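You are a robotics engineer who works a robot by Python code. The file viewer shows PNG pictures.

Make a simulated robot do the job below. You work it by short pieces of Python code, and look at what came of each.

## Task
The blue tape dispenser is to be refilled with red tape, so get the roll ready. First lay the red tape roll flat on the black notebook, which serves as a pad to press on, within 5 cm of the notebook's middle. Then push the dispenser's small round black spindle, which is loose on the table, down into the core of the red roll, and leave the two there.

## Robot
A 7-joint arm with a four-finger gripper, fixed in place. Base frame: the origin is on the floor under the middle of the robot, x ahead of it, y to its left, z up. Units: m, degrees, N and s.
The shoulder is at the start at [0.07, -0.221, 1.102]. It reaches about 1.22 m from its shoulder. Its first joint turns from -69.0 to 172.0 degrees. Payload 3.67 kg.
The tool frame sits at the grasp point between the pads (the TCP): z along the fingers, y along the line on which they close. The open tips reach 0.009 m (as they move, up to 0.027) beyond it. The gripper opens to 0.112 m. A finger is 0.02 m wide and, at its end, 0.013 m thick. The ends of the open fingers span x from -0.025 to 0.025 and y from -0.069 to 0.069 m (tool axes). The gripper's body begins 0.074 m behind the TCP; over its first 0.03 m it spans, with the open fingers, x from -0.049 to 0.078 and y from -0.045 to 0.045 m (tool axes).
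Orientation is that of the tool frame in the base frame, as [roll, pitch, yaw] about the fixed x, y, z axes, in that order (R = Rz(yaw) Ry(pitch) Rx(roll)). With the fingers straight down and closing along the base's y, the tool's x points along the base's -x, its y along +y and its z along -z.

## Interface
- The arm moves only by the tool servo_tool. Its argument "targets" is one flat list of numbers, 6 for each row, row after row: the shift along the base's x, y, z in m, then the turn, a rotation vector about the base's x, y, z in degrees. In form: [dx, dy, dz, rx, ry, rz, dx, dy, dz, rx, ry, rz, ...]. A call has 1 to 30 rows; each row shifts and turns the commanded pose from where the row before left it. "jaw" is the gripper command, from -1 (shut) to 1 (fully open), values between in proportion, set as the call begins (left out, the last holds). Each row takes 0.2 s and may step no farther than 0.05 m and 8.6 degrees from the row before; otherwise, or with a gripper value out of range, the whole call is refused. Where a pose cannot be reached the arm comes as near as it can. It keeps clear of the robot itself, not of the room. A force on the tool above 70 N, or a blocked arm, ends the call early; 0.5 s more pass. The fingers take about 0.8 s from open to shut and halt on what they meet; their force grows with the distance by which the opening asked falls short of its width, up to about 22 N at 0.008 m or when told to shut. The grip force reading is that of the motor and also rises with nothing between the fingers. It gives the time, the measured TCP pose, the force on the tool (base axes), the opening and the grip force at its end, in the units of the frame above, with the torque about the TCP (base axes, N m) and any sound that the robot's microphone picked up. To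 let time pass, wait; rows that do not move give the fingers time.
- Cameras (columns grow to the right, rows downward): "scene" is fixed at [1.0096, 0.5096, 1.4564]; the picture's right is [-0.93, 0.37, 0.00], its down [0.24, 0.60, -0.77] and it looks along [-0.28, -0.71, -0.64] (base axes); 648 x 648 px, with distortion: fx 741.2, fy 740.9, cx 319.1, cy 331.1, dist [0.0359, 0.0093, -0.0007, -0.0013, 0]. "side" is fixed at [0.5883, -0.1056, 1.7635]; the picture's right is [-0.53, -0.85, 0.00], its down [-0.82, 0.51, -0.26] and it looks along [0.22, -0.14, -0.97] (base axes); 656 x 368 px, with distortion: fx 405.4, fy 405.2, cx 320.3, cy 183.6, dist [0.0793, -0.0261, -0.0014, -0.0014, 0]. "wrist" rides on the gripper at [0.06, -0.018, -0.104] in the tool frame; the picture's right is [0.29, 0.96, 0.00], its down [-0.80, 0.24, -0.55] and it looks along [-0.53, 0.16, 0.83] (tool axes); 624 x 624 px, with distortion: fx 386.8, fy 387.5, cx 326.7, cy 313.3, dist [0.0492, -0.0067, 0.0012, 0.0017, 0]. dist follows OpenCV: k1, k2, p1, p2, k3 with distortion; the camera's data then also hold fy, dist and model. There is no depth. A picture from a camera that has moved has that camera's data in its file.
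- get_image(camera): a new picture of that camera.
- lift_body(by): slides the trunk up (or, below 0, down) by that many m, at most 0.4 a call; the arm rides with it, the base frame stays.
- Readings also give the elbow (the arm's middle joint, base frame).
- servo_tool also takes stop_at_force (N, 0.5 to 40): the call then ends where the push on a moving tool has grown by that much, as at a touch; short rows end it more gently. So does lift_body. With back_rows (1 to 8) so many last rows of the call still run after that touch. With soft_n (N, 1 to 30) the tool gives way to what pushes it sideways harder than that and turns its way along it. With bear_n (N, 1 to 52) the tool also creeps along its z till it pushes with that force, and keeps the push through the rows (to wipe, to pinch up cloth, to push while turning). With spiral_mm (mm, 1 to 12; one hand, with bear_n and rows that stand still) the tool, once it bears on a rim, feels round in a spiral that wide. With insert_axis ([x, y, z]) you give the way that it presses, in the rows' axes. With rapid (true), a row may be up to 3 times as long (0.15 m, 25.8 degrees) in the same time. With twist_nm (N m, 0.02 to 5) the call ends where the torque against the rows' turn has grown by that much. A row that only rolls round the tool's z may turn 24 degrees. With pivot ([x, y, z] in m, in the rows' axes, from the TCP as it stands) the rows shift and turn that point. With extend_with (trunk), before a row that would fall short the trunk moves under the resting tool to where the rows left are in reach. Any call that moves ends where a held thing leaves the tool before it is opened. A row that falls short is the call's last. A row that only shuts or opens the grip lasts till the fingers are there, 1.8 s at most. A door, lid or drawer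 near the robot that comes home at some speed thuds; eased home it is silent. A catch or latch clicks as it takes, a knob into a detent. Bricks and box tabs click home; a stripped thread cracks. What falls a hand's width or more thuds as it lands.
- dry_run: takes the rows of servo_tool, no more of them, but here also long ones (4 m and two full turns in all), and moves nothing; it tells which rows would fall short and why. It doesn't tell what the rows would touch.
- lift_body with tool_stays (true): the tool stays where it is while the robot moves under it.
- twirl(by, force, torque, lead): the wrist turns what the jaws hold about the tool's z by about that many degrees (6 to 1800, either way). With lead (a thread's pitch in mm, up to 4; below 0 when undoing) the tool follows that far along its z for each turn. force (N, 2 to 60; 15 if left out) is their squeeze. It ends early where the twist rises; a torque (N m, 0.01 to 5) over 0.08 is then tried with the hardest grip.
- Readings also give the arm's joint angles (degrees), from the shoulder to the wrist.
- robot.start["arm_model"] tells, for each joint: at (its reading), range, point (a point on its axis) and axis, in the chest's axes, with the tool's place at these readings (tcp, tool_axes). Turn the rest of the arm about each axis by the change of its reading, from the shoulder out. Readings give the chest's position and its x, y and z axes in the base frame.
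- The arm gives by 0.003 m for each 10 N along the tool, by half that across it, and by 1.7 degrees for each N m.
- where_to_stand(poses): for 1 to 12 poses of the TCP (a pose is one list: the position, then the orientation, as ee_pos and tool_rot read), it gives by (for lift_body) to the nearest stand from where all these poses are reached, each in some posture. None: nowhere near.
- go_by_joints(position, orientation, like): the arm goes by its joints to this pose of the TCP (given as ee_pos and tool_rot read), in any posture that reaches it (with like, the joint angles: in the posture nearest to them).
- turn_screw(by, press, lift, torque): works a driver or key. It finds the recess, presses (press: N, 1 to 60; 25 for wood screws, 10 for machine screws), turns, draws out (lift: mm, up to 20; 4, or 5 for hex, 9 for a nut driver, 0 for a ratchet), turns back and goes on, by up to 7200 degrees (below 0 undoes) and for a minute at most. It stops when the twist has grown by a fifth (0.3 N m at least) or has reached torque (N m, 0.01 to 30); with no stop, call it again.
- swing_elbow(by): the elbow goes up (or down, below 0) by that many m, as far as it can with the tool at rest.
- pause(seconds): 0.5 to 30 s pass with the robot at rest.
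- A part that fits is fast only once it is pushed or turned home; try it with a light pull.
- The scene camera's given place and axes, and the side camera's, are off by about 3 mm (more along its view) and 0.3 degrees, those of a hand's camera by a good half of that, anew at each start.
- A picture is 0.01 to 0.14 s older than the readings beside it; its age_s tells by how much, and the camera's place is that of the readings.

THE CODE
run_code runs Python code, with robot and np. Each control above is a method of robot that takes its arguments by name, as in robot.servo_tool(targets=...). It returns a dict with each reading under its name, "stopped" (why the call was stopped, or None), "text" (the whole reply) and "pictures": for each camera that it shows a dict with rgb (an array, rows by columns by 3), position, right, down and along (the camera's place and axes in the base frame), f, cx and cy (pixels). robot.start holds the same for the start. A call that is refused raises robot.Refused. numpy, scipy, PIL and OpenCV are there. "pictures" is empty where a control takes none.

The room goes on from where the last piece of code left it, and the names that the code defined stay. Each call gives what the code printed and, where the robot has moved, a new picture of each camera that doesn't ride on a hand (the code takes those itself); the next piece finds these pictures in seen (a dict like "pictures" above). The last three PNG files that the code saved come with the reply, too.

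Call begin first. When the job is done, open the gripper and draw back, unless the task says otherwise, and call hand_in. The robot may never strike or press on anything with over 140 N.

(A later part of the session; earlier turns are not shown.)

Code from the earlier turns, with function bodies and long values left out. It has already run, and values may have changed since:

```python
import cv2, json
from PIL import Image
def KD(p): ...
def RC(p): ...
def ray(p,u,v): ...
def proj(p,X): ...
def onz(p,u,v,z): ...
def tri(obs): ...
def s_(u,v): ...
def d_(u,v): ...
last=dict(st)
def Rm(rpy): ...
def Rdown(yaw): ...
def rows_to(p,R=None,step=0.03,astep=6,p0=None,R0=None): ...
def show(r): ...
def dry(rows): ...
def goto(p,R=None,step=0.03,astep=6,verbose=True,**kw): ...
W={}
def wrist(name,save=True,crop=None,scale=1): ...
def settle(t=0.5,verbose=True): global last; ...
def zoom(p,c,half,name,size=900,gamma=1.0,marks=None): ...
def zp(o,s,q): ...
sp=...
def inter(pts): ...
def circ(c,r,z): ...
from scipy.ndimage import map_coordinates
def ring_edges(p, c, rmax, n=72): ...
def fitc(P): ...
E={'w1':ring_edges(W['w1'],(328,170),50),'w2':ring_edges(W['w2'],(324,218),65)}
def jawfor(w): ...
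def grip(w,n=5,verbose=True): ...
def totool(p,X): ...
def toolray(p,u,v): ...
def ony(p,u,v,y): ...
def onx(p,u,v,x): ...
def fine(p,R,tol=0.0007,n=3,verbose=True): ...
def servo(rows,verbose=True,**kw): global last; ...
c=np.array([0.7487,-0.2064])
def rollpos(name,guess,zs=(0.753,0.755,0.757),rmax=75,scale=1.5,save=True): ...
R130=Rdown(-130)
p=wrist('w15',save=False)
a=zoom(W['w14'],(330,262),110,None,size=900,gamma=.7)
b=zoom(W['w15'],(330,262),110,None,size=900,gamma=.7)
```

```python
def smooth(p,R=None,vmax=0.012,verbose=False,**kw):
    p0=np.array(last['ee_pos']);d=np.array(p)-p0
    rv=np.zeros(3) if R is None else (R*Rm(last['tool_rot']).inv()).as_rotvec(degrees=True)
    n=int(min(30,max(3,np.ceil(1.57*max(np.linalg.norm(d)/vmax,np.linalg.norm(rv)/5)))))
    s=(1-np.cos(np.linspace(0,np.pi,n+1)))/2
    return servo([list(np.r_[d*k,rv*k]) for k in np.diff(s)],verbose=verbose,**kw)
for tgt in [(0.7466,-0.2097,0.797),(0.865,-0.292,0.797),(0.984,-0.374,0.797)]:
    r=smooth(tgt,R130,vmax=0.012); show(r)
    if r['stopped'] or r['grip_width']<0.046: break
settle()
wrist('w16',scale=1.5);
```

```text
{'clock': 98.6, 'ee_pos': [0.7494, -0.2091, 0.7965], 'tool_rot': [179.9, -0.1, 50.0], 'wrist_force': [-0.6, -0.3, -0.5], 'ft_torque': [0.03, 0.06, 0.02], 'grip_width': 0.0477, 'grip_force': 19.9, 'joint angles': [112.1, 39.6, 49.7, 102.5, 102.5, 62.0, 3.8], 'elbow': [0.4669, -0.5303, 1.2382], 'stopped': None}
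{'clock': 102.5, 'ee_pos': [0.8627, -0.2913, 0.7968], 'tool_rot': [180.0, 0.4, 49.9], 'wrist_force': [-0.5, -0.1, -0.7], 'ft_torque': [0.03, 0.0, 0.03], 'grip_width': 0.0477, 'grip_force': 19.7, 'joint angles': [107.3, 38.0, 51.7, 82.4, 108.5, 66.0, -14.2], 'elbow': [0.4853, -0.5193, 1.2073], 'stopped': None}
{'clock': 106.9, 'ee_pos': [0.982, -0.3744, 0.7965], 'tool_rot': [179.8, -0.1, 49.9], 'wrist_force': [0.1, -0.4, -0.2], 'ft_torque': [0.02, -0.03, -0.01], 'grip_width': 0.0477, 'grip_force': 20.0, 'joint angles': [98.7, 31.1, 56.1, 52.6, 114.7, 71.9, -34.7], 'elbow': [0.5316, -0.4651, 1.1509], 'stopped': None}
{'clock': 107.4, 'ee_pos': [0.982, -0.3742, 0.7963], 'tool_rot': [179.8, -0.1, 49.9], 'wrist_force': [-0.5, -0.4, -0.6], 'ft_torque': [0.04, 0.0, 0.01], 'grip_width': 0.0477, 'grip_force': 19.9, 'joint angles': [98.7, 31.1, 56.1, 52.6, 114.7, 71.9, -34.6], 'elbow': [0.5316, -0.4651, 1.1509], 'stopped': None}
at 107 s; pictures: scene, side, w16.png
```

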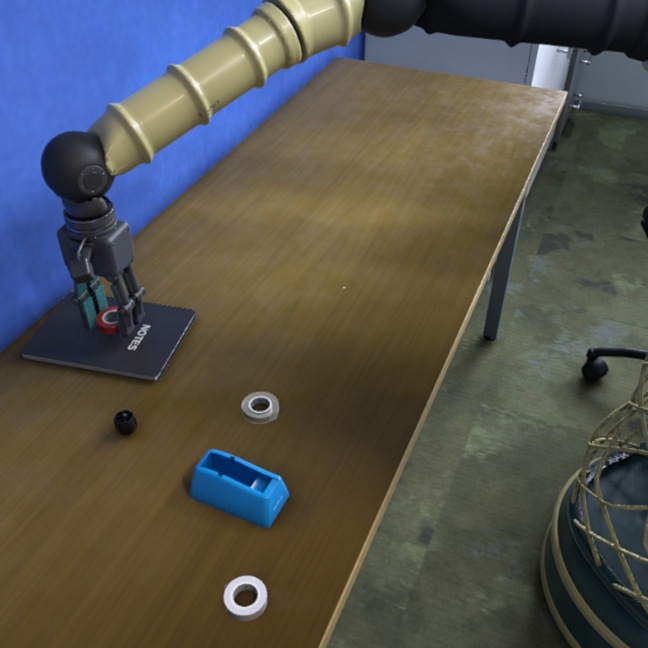

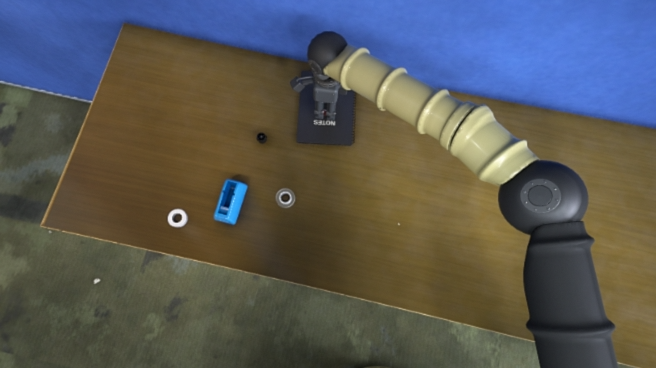

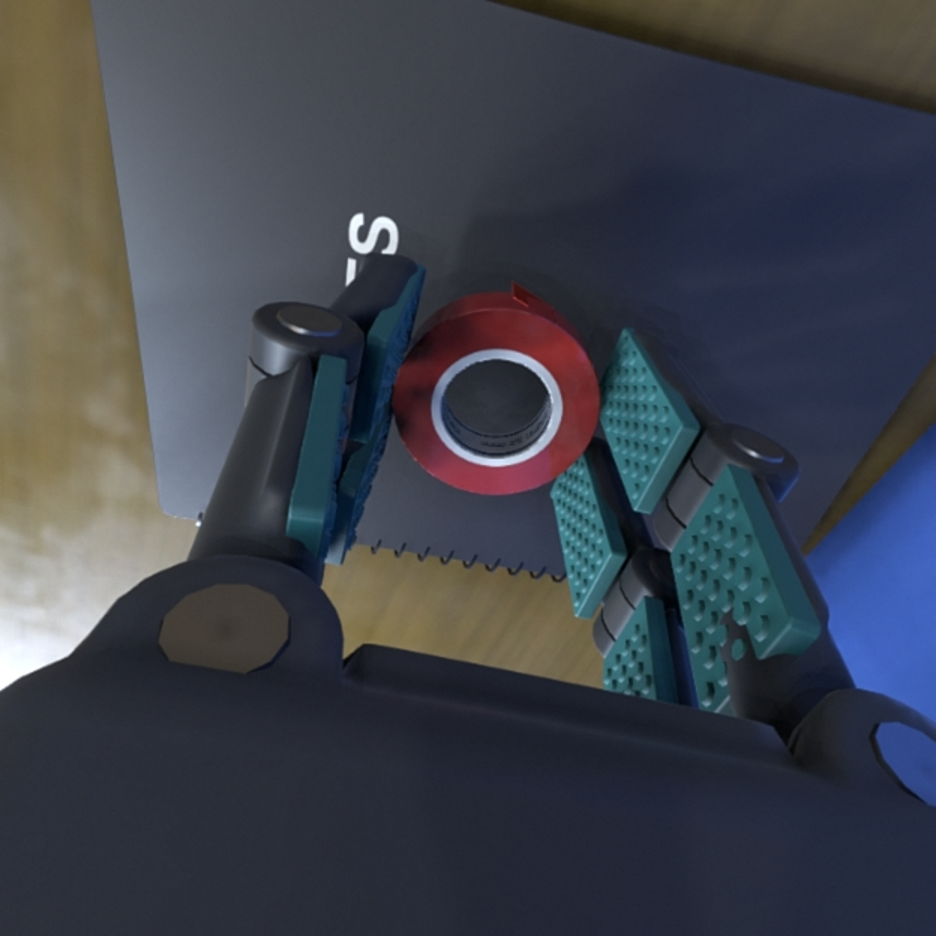

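```python
r=servo([[0,0,-0.001,0,0,0]]*28,stop_at_force=3.5); settle(1.0)
wrist('w17',scale=1.5);
```

```text
clock: 111.8
ee_pos: [0.9837, -0.3734, 0.7808]
tool_rot: [-179.6, 0.0, 49.9]
wrist_force: [0.5, 1.1, 0.8]
ft_torque: [-0.03, -0.07, 0.0]
grip_width: 0.0477
grip_force: 19.6
joint angles: [97.4, 30.7, 56.3, 51.7, 114.8, 71.5, -35.1]
elbow: [0.5308, -0.4599, 1.1411]
joints allow a turn about the tool's z of: [220.0, -140.0]
trunk travel left (down, up): [-0.55, 0.29]
chest position: [-0.0002, -0.0004, 1.1009]
chest axes: [[1.0, 0.0, -0.0002], [0.0, 1.0, 0.0005], [0.0002, -0.0005, 1.0]]
stopped in row 19: the force on the tool changed by as much as was asked; the commanded pose now lies on the row's line, as far along as the tool got
{'clock': 112.8, 'ee_pos': [0.9835, -0.3734, 0.7807], 'tool_rot': [-179.6, 0.0, 49.9], 'wrist_force': [0.0, -0.4, 1.9], 'ft_torque': [-0.01, -0.06, -0.02], 'grip_width': 0.0477, 'grip_force': 19.7, 'joint angles': [97.4, 30.7, 56.3, 51.7, 114.8, 71.4, -35.1], 'elbow': [0.5302, -0.4612, 1.1431], 'stopped': None}
at 113 s; pictures: scene, side, w17.png
```

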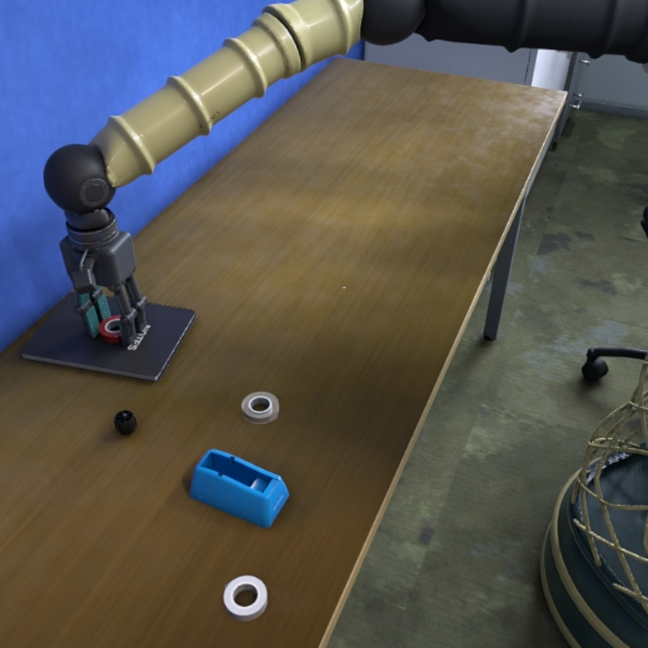

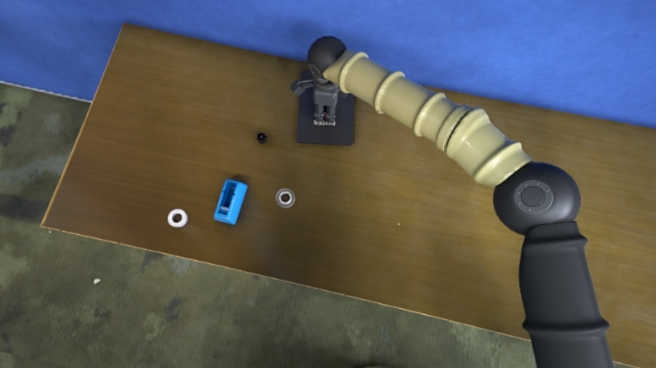

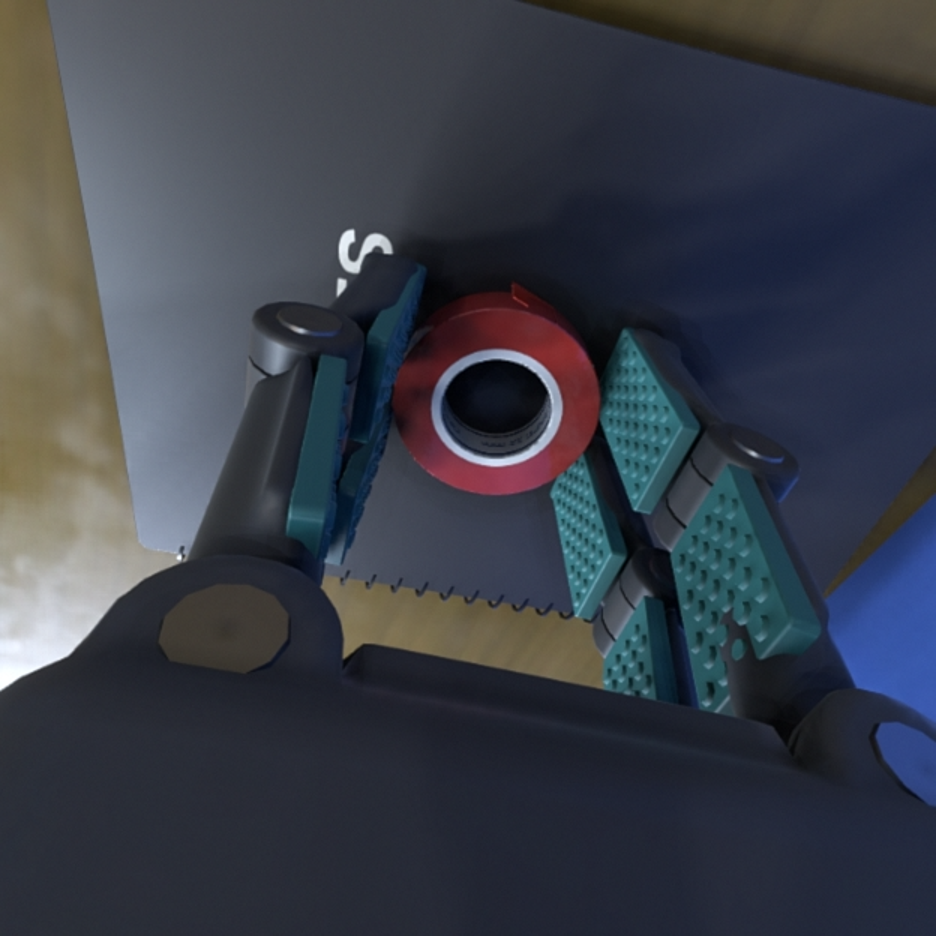

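```python
place_tcp=np.array(last['ee_pos'])
grip(0.053,n=4); grip(0.064,n=3); settle()
rollpos('w18',(0.984,-0.374,0.769),zs=(0.767,0.769,0.771),rmax=80,save=False);
smooth(np.array(last['ee_pos'])+[0,0,0.045],None,vmax=0.008); settle()
rollpos('w19',(0.984,-0.374,0.769),zs=(0.767,0.769,0.771),rmax=70);
smooth((0.984,-0.374,0.83),Rdown(-45)); settle()
rollpos('w20',(0.984,-0.374,0.769),zs=(0.767,0.769,0.771),rmax=70);
```

```text
{'clock': 114.0, 'ee_pos': [0.9832, -0.3738, 0.7791], 'tool_rot': [-179.6, -0.1, 49.9], 'wrist_force': [-0.1, 0.9, 0.4], 'ft_torque': [0.0, -0.02, -0.02], 'grip_width': 0.0527, 'grip_force': 0.1, 'joint angles': [97.4, 30.7, 56.3, 51.6, 114.8, 71.4, -35.2], 'elbow': [0.5302, -0.4612, 1.1431], 'stopped': None}
{'clock': 115.0, 'ee_pos': [0.9841, -0.3727, 0.7799], 'tool_rot': [-179.6, -0.1, 49.9], 'wrist_force': [-0.2, 0.0, -0.2], 'ft_torque': [-0.01, -0.01, -0.02], 'grip_width': 0.0634, 'grip_force': 0.0, 'joint angles': [97.3, 30.6, 56.4, 51.4, 114.9, 71.5, -35.3], 'elbow': [0.5347, -0.4596, 1.1412], 'stopped': None}
{'clock': 115.5, 'ee_pos': [0.9841, -0.3728, 0.7799], 'tool_rot': [-179.6, -0.1, 49.9], 'wrist_force': [-0.9, -0.4, -1.0], 'ft_torque': [-0.02, 0.0, 0.03], 'grip_width': 0.0634, 'grip_force': 0.1, 'joint angles': [97.3, 30.6, 56.4, 51.4, 114.9, 71.5, -35.3], 'elbow': [0.5347, -0.4596, 1.1412], 'stopped': None}
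0.767 [array([ 0.9837, -0.3744,  0.0126]), array([ 0.9837, -0.3745,  0.0149]), array([ 0.9839, -0.3742,  0.0235])] [-0.0016  0.0009  0.0129]
0.769 [array([ 0.9841, -0.3734,  0.0124]), array([ 0.9841, -0.3735,  0.0147]), array([ 0.9843, -0.3732,  0.0231])] [-0.0005  0.0005  0.0109]
0.771 [array([ 0.9845, -0.3724,  0.0121]), array([ 0.9845, -0.3725,  0.0144]), array([ 0.9847, -0.3723,  0.0227])] [0.0005 0.0002 0.0089]
{'clock': 118.3, 'ee_pos': [0.985, -0.3741, 0.8257], 'tool_rot': [-179.6, -0.1, 49.9], 'wrist_force': [-0.5, 0.5, 1.1], 'ft_torque': [0.0, 0.01, -0.01], 'grip_width': 0.0634, 'grip_force': 0.0, 'joint angles': [100.3, 31.2, 56.7, 52.5, 115.1, 74.2, -34.9], 'elbow': [0.5284, -0.4616, 1.162], 'stopped': None}
0.767 [array([ 0.9856, -0.3748,  0.0126]), array([ 0.9857, -0.3749,  0.015 ]), array([ 0.9857, -0.3747,  0.0237])] [-0.0003  0.0014  0.0587]
0.769 [array([ 0.9859, -0.3741,  0.0124]), array([ 0.986 , -0.3742,  0.0149]), array([ 0.986 , -0.374 ,  0.0234])] [0.0004 0.0012 0.0567]
0.771 [array([ 0.9862, -0.3734,  0.0123]), array([ 0.9863, -0.3735,  0.0147]), array([ 0.9863, -0.3733,  0.0231])] [0.0012 0.001  0.0547]
{'clock': 124.3, 'ee_pos': [0.9837, -0.3736, 0.8293], 'tool_rot': [179.6, -0.3, 135.0], 'wrist_force': [0.6, -0.5, -0.4], 'ft_torque': [0.0, -0.01, -0.02], 'grip_width': 0.0634, 'grip_force': 0.0, 'joint angles': [97.9, 32.9, 63.9, 53.2, 109.2, 76.8, -118.5], 'elbow': [0.5238, -0.4742, 1.1462], 'stopped': None}
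0.767 [array([ 0.9853, -0.3731,  0.0126]), array([ 0.9855, -0.3731,  0.0151]), array([ 0.9848, -0.3725,  0.0242])] [-0.0012  0.0012  0.0623]
0.769 [array([ 0.9846, -0.3728,  0.0124]), array([ 0.9848, -0.3728,  0.0149]), array([ 0.9841, -0.3722,  0.024 ])] [-0.0005  0.001   0.0603]
0.771 [array([ 0.984 , -0.3724,  0.0123]), array([ 0.9841, -0.3724,  0.0147]), array([ 0.9834, -0.3719,  0.0237])] [0.0002 0.0007 0.0583]
at 124 s; pictures: scene, side, w19.png, w20.png
```

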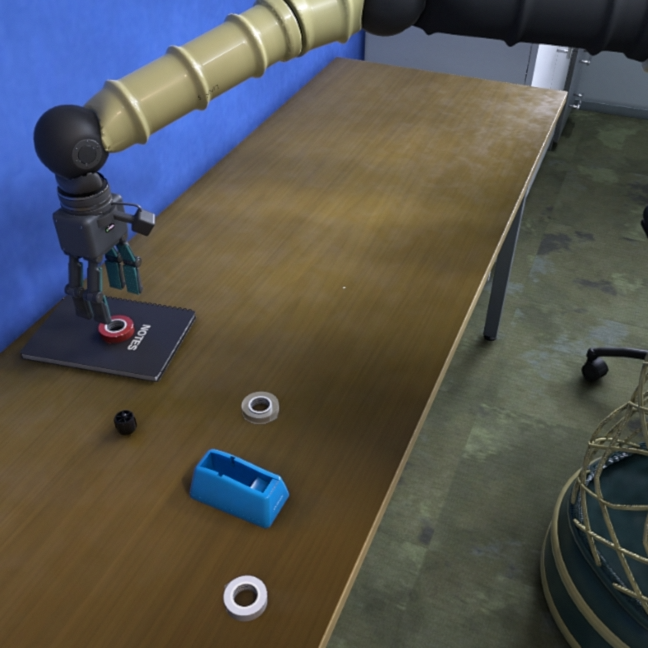

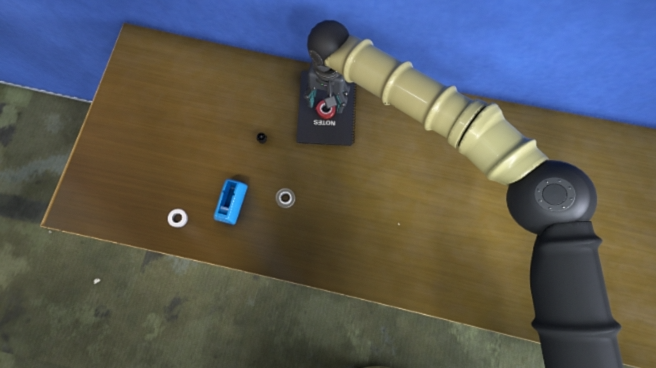

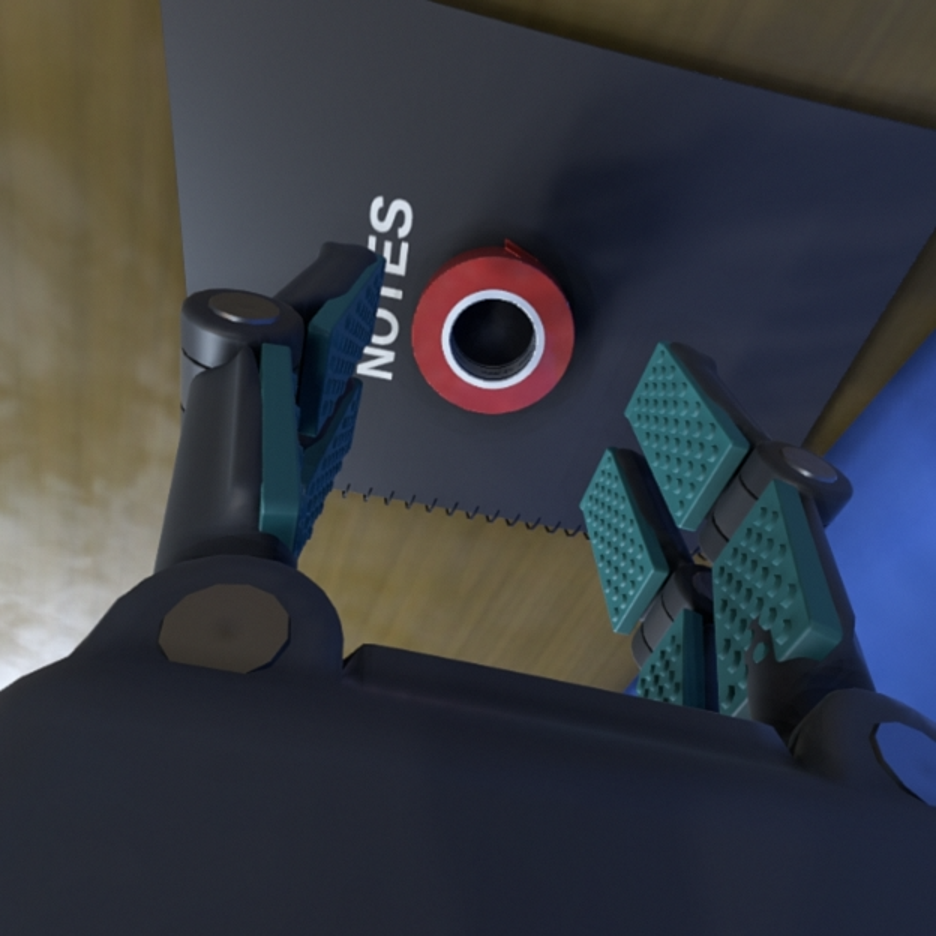

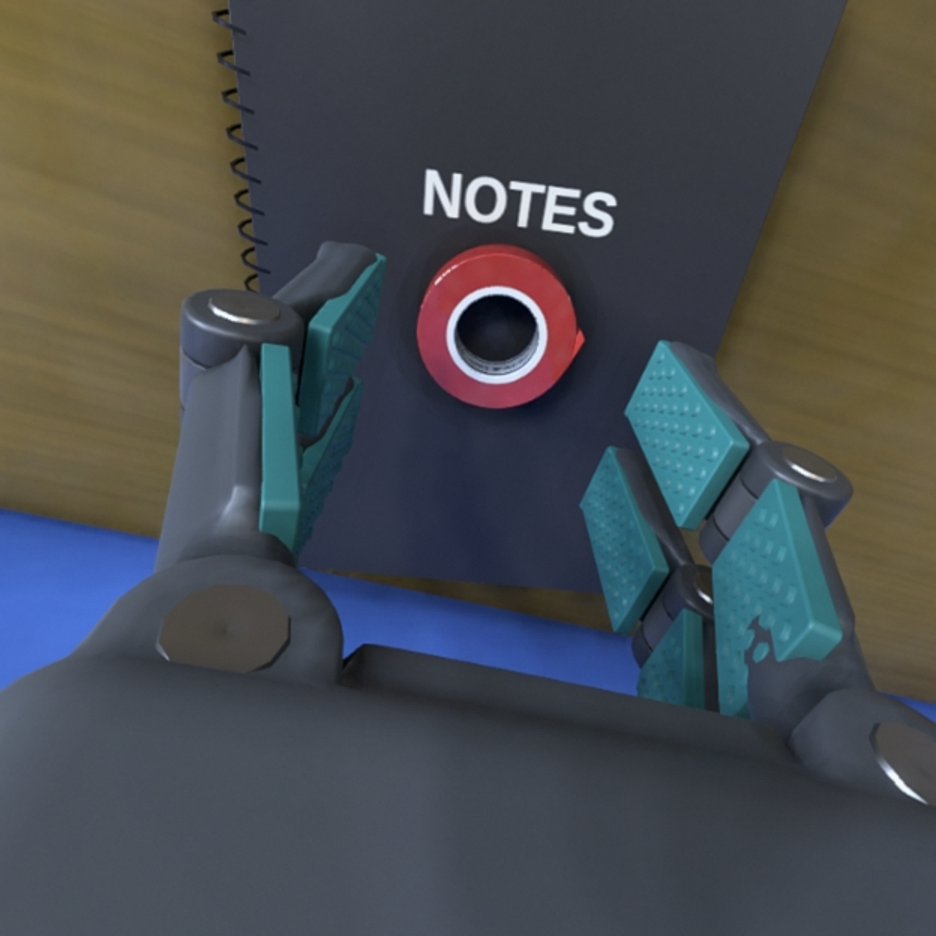

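```python
roll_c=np.array([0.985,-0.373,0.769])
def oncyl(p,u,v,c,r):
    o,d=ray(p,u,v); oo=o[:2]-c[:2]; a=d[:2]@d[:2]; b=2*oo@d[:2]; cc=oo@oo-r*r; disc=max(b*b-4*a*cc,0)
    P=o+d*(-b-np.sqrt(disc))/(2*a); return round(float(np.degrees(np.arctan2(P[1]-c[1],P[0]-c[0]))),1),round(float(P[2]),4)
cs={'w4':np.array([1.0064,-0.1855]),'w5':np.array([1.0058,-0.1866]),'w6':np.array([1.0052,-0.1865])}
for k,qs in {'w5':[(650,175),(680,300),(525,165),(543,315)],'w6':[(510,190),(510,335),(155,215),(135,345),(250,295),(385,290)]}.items():
    for q in qs: print(k,q,oncyl(W[k],*zp(sp[k][0],10,q),cs[k],0.012))
smooth((1.005,-0.187,0.83),Rdown(-45),vmax=0.03); settle(0.5,False)
smooth((1.005,-0.187,0.785),Rdown(-45),vmax=0.01); settle()
p=wrist('w21',scale=1.5); zoom(p,proj(p,(1.0056,-0.186,0.76))[0],50,'z1',size=1000,gamma=0.55);
```

```text
w5 (650, 175) (74.2, 0.747)
w5 (680, 300) (75.3, 0.7645)
w5 (525, 165) (103.8, 0.748)
w5 (543, 315) (106.0, 0.7681)
w6 (510, 190) (164.8, 0.7472)
w6 (510, 335) (165.1, 0.7658)
w6 (155, 215) (-101.8, 0.7467)
w6 (135, 345) (-105.0, 0.7646)
w6 (250, 295) (-136.4, 0.7675)
w6 (385, 290) (-165.1, 0.7676)
{'clock': 129.8, 'ee_pos': [1.0028, -0.1876, 0.7847], 'tool_rot': [-179.8, -0.3, 135.0], 'wrist_force': [-0.4, 0.7, 0.0], 'ft_torque': [0.01, -0.03, 0.03], 'grip_width': 0.0634, 'grip_force': 0.1, 'joint angles': [93.9, 19.4, 64.9, 49.2, 108.9, 75.1, -108.6], 'elbow': [0.5711, -0.3607, 1.1209], 'stopped': None}
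z1 origin 280 214 scale 10.0
at 130 s; pictures: scene, side, w21.png, z1.png
```

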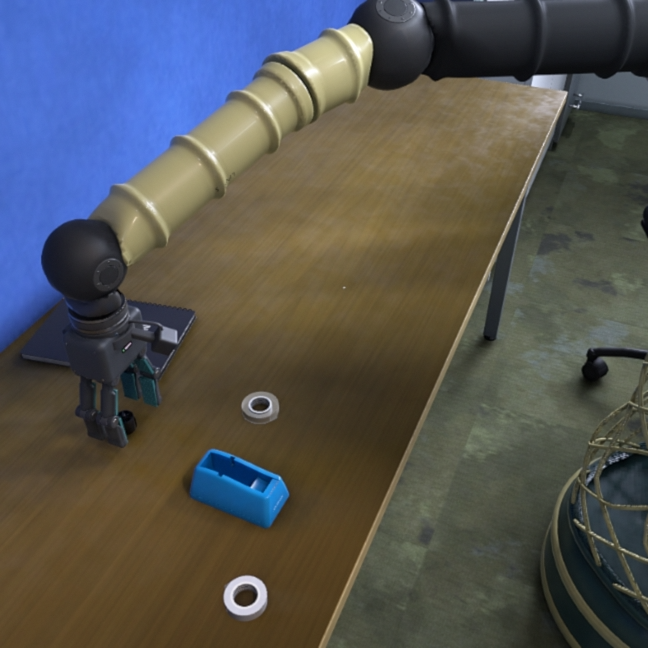

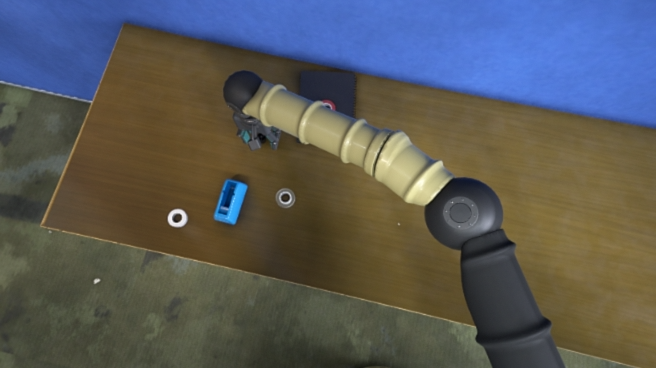

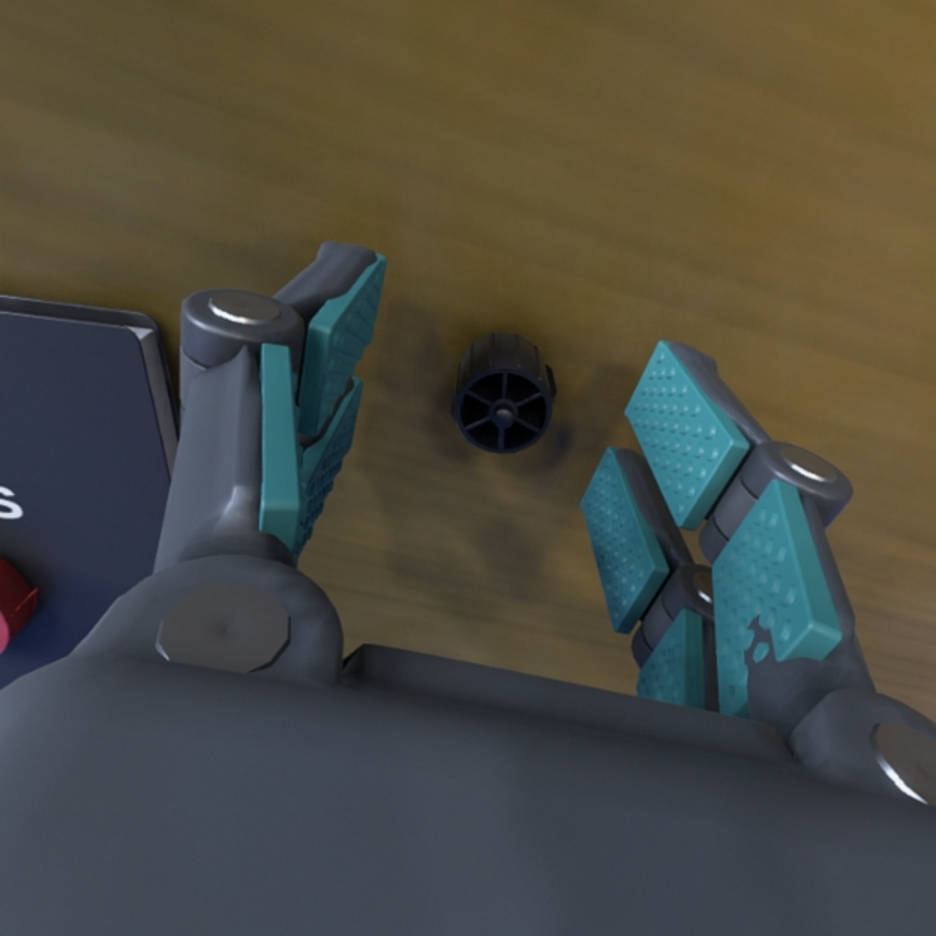

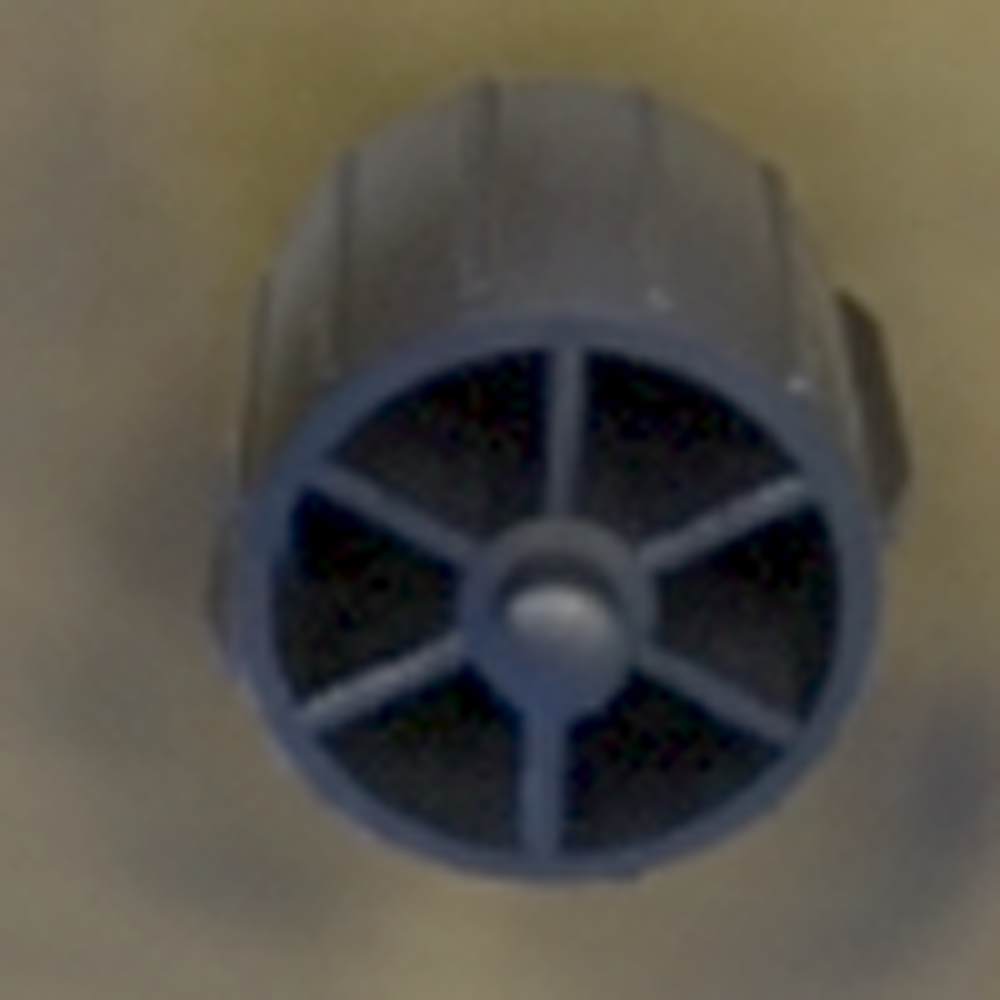

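```python
R105=Rdown(-105)
smooth((1.005,-0.1865,0.80),Rdown(-45),vmax=0.01)
smooth((1.005,-0.1865,0.80),R105); grip(0.040,n=3,verbose=False)
fine((1.005,-0.1865,0.80),R105,verbose=False)
smooth((1.005,-0.1865,0.783),R105,vmax=0.005); settle()
def tplane(p,q,zt):
    o,d=toolray(p,*q); return o+d*(zt-o[2])/d[2]
e=ring_edges(W['w15'],(331,272),80)
for zt in [0.009,0.011,0.013]: print('held roll',zt,[fitc(np.array([tplane(W['w15'],q,zt) for q in ee]))[0] for ee in e])
p=wrist('w22',scale=1.5); zoom(p,(330,262),60,'z1',size=1200,gamma=0.55);
```

```text
{'clock': 140.6, 'ee_pos': [1.0058, -0.1852, 0.7823], 'tool_rot': [180.0, 0.0, 74.8], 'wrist_force': [0.6, 0.1, -1.0], 'ft_torque': [-0.02, -0.02, 0.0], 'grip_width': 0.0394, 'grip_force': 0.0, 'joint angles': [94.2, 18.4, 61.8, 48.4, 111.6, 73.0, -49.1], 'elbow': [0.5723, -0.3563, 1.1291], 'stopped': None}
held roll 0.009 [array([0.0042, 0.001 , 0.012 ]), array([0.0042, 0.0011, 0.0142]), array([0.0044, 0.0012, 0.0224])]
held roll 0.011 [array([0.0032, 0.0013, 0.0122]), array([0.0032, 0.0015, 0.0145]), array([0.0034, 0.0015, 0.0228])]
held roll 0.013 [array([0.0022, 0.0017, 0.0124]), array([0.0022, 0.0018, 0.0147]), array([0.0024, 0.0018, 0.0232])]
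z1 origin 270 202 scale 10.0
at 141 s; pictures: scene, side, w22.png, z1.png
```

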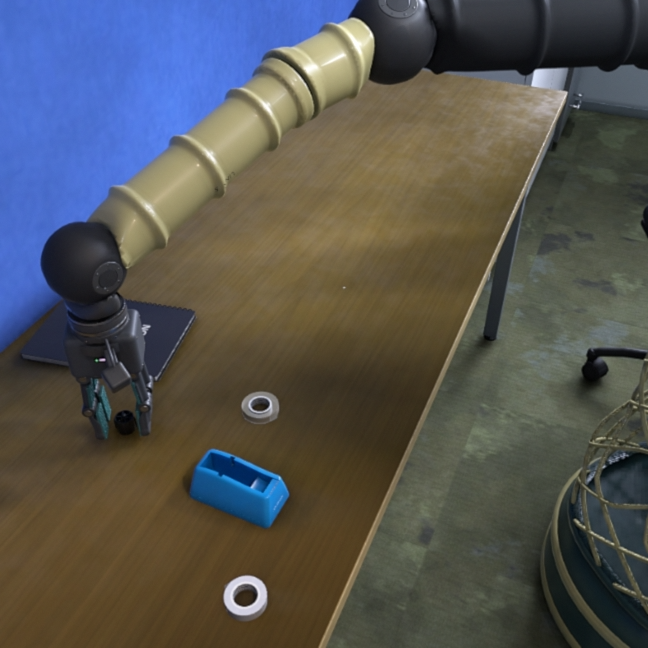

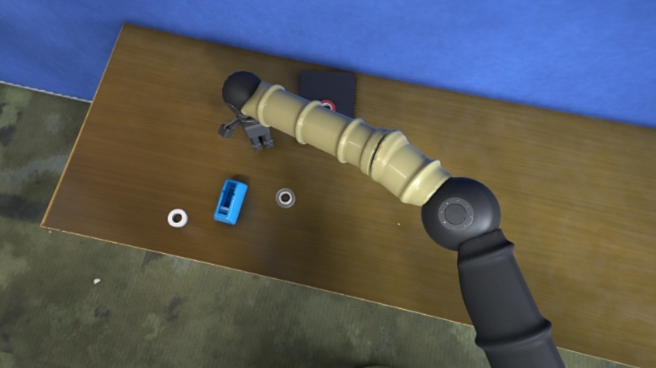

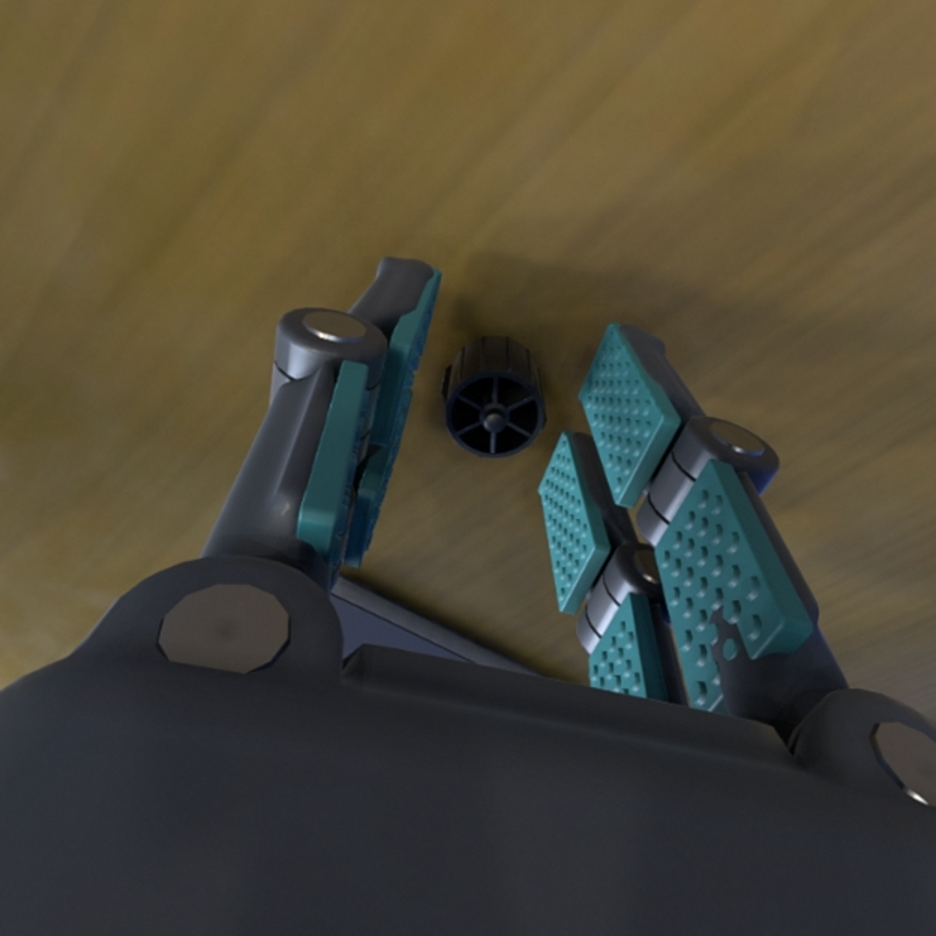

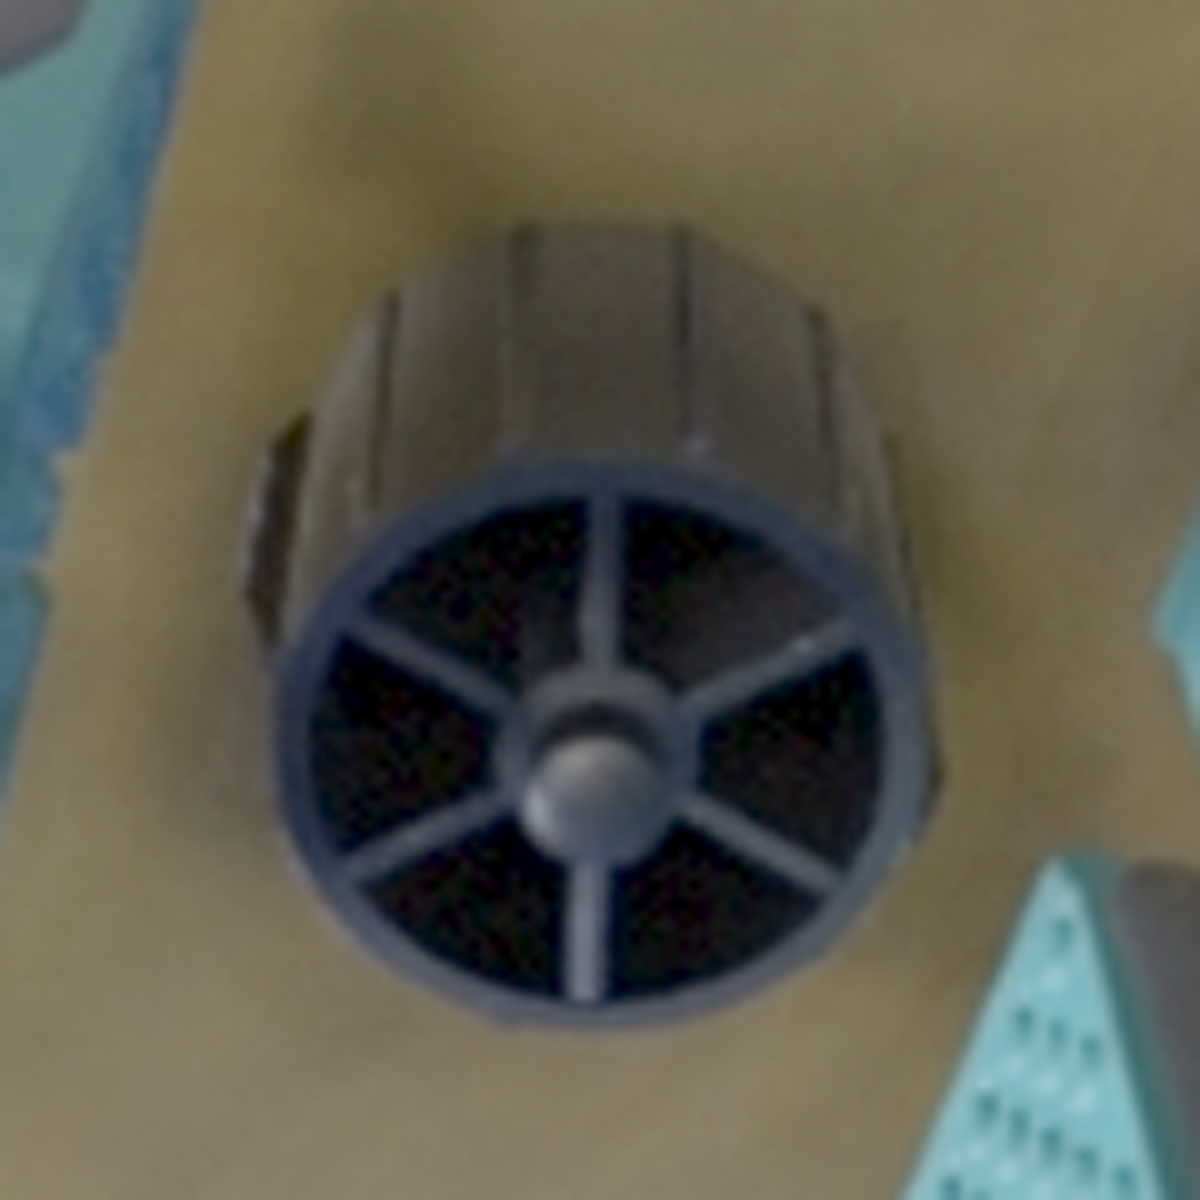

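```python
p=W['w22']; q22=[(605,492),(858,630),(838,890),(585,1000),(345,872),(350,620)]
q21=[(567,345),(808,482),(795,738),(540,855),(300,720),(312,475)]
for k,o,qs in [('w22',(270,202),q22),('w21',(280,214),q21)]:
    for z in [0.765,0.768]:
        P=np.array([onz(W[k],*zp(o,10,q),z) for q in qs]); print(k,z,P.mean(0),np.linalg.norm(P-P.mean(0),axis=1).mean(),totool(W[k],P.mean(0)))
R60=Rdown(-60)
smooth((1.005,-0.1865,0.80),R105,vmax=0.01)
smooth((1.005,-0.1865,0.80),R60)
fine((1.0045,-0.1875,0.80),R60,verbose=False)
smooth((1.0045,-0.1875,0.781),R60,vmax=0.005); settle()
p=wrist('w23',scale=1.5); zoom(p,(330,262),60,'z1',size=1200,gamma=0.55);
```

```text
w22 0.765 [ 1.0067 -0.1874  0.765 ] 0.010271733138456125 [-0.0019  0.0014  0.0173]
w22 0.768 [ 1.0066 -0.1858  0.768 ] 0.010019356402867479 [-0.0004  0.0009  0.0143]
w21 0.765 [ 1.0079 -0.1853  0.765 ] 0.010314427143993951 [-0.0021  0.0053  0.0197]
w21 0.768 [ 1.0065 -0.1846  0.768 ] 0.010066086201522237 [-0.0006  0.0048  0.0167]
{'clock': 150.7, 'ee_pos': [1.0038, -0.1897, 0.781], 'tool_rot': [-179.6, -0.2, 120.4], 'wrist_force': [0.2, -0.3, 0.5], 'ft_torque': [0.0, 0.01, 0.02], 'grip_width': 0.0394, 'grip_force': 0.1, 'joint angles': [92.9, 19.5, 65.3, 48.9, 108.3, 74.5, -94.1], 'elbow': [0.5698, -0.3622, 1.1226], 'stopped': None}
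z1 origin 270 202 scale 10.0
at 151 s; pictures: scene, side, w23.png, z1.png
```

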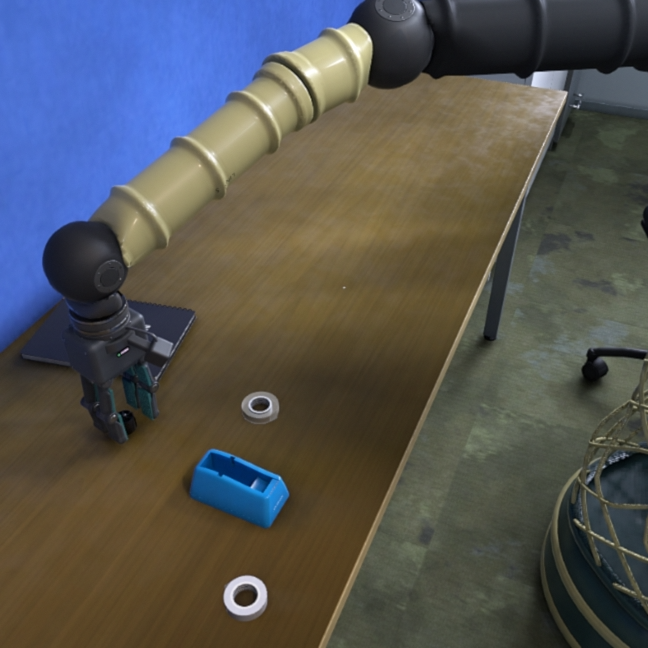

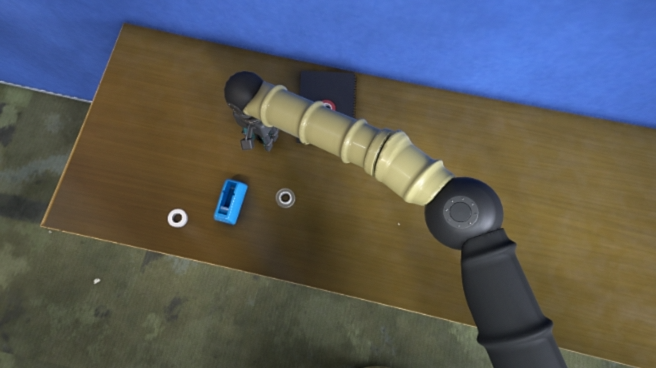

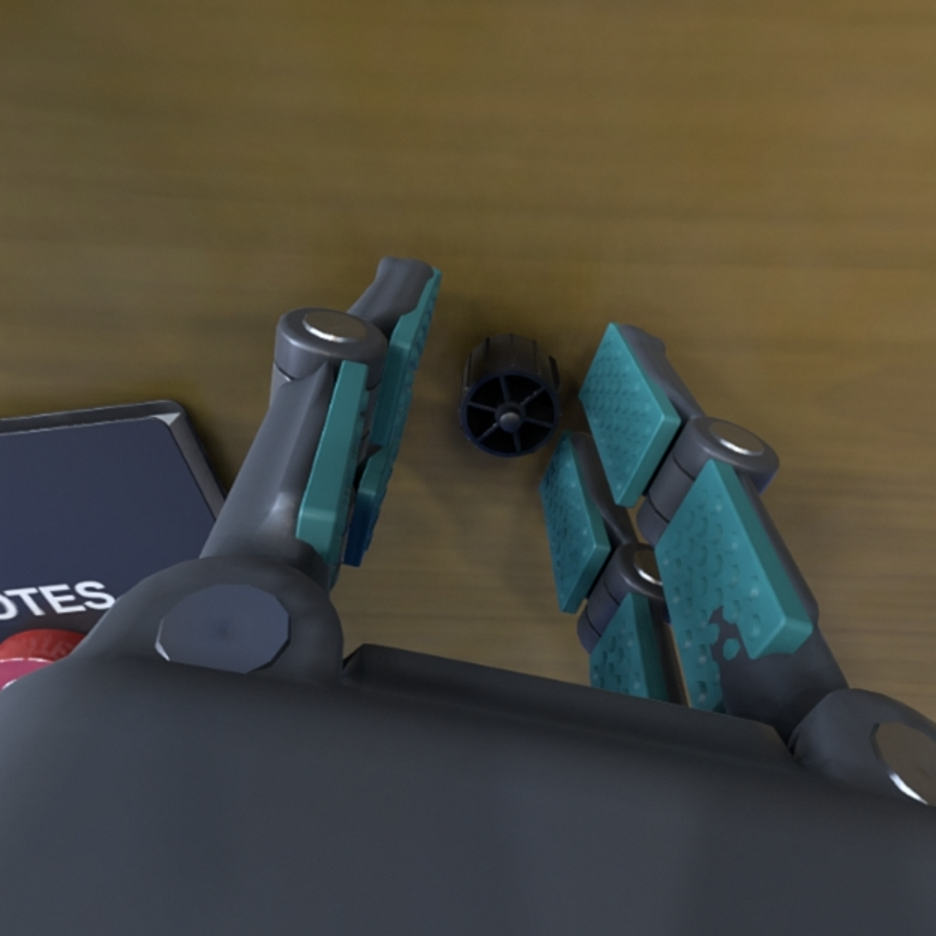

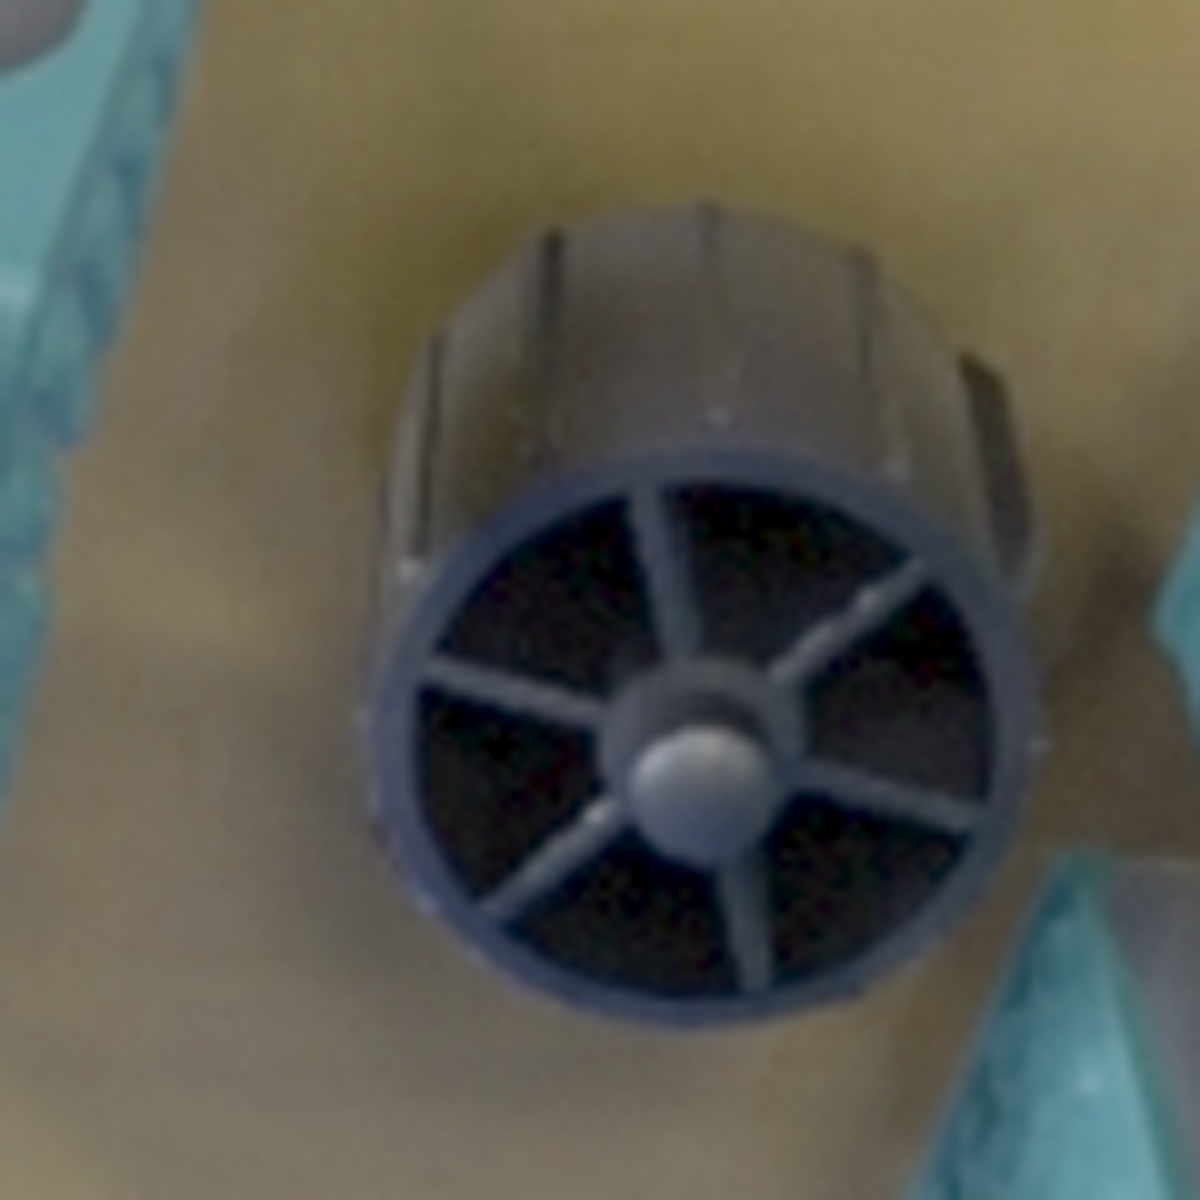

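```python
def fromtool(p,X): return Rm(p['rot']).apply(np.array(X,float))+p['tcp']
th2=np.linspace(0,2*np.pi,120,endpoint=False)
def spin_fit(p,zt,guess=(0.001,0.002),rng=0.006):
    g=cv2.GaussianBlur(p['rgb'][...,2].astype(float),(0,0),0.5); g=np.sqrt(g)
    def sc(x,y,r):
        v=[]
        for rr in (r+0.0005,r-0.0006):
            uv=proj(p,fromtool(p,np.c_[x+rr*np.cos(th2),y+rr*np.sin(th2),np.full_like(th2,zt)]))
            v.append(map_coordinates(g,[uv[:,1],uv[:,0]],order=1))
        return np.mean(np.minimum(v[0]-v[1],3))
    best=max((sc(guess[0]+a,guess[1]+b,0.0101),guess[0]+a,guess[1]+b) for a in np.arange(-rng,rng+1e-9,0.0005) for b in np.arange(-rng,rng+1e-9,0.0005))
    from scipy.optimize import minimize
    s=minimize(lambda x:-sc(*(x/1000)),np.array([best[1],best[2],0.0101])*1000,method='Nelder-Mead',options=dict(initial_simplex=np.array([best[1],best[2],0.0101])*1000+np.vstack([np.zeros(3),np.eye(3)*0.3])))
    return s.x/1000,-s.fun
p=W['w23']; zt=p['tcp'][2]-0.767
P=np.array([tplane(p,zp((270,202),10,q),zt) for q in [(640,487),(925,565),(980,820),(760,992),(485,915),(422,668)]]); print(P.mean(0))
x,s=spin_fit(p,zt); print(zt,x,s)
for i in range(3):
    err=np.array([x[0]-0.0015,x[1]-0.0017,0]); 
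    if np.linalg.norm(err)<0.0007: break
    d=R60.apply(err); d[2]=0.7805-last['ee_pos'][2]
    rv=(R60*Rm(last['tool_rot']).inv()).as_rotvec(degrees=True)*(0.7 if i==0 else 0)
    servo([list(np.r_[d*0.9,rv])]+[[0]*6]*2,verbose=False); settle()
    p=wrist('w24',save=False); zt=p['tcp'][2]-0.767; x,s=spin_fit(p,zt); print(zt,x,s)
zoom(p,(330,262),100,'z1',size=1000,gamma=0.55,marks=[((255,0,0),proj(p,fromtool(p,circ(x,x[2],zt))))]);
```

```text
[0.0002 0.0043 0.014 ]
0.014000000000000012 [0.0001 0.0044 0.0102] 2.4824366080093023
{'clock': 151.9, 'ee_pos': [1.006, -0.1881, 0.7814], 'tool_rot': [-180.0, 0.3, 119.9], 'wrist_force': [0.3, 0.6, 0.5], 'ft_torque': [0.0, -0.01, 0.0], 'grip_width': 0.0394, 'grip_force': 0.0, 'joint angles': [92.9, 19.2, 65.2, 48.5, 108.1, 74.3, -93.7], 'elbow': [0.5726, -0.3636, 1.1208], 'stopped': None}
0.014399999999999968 [0.001  0.0017 0.0101] 2.3980901837270125
z1 origin 230 162 scale 5.0
at 152 s; pictures: scene, side, z1.png
```

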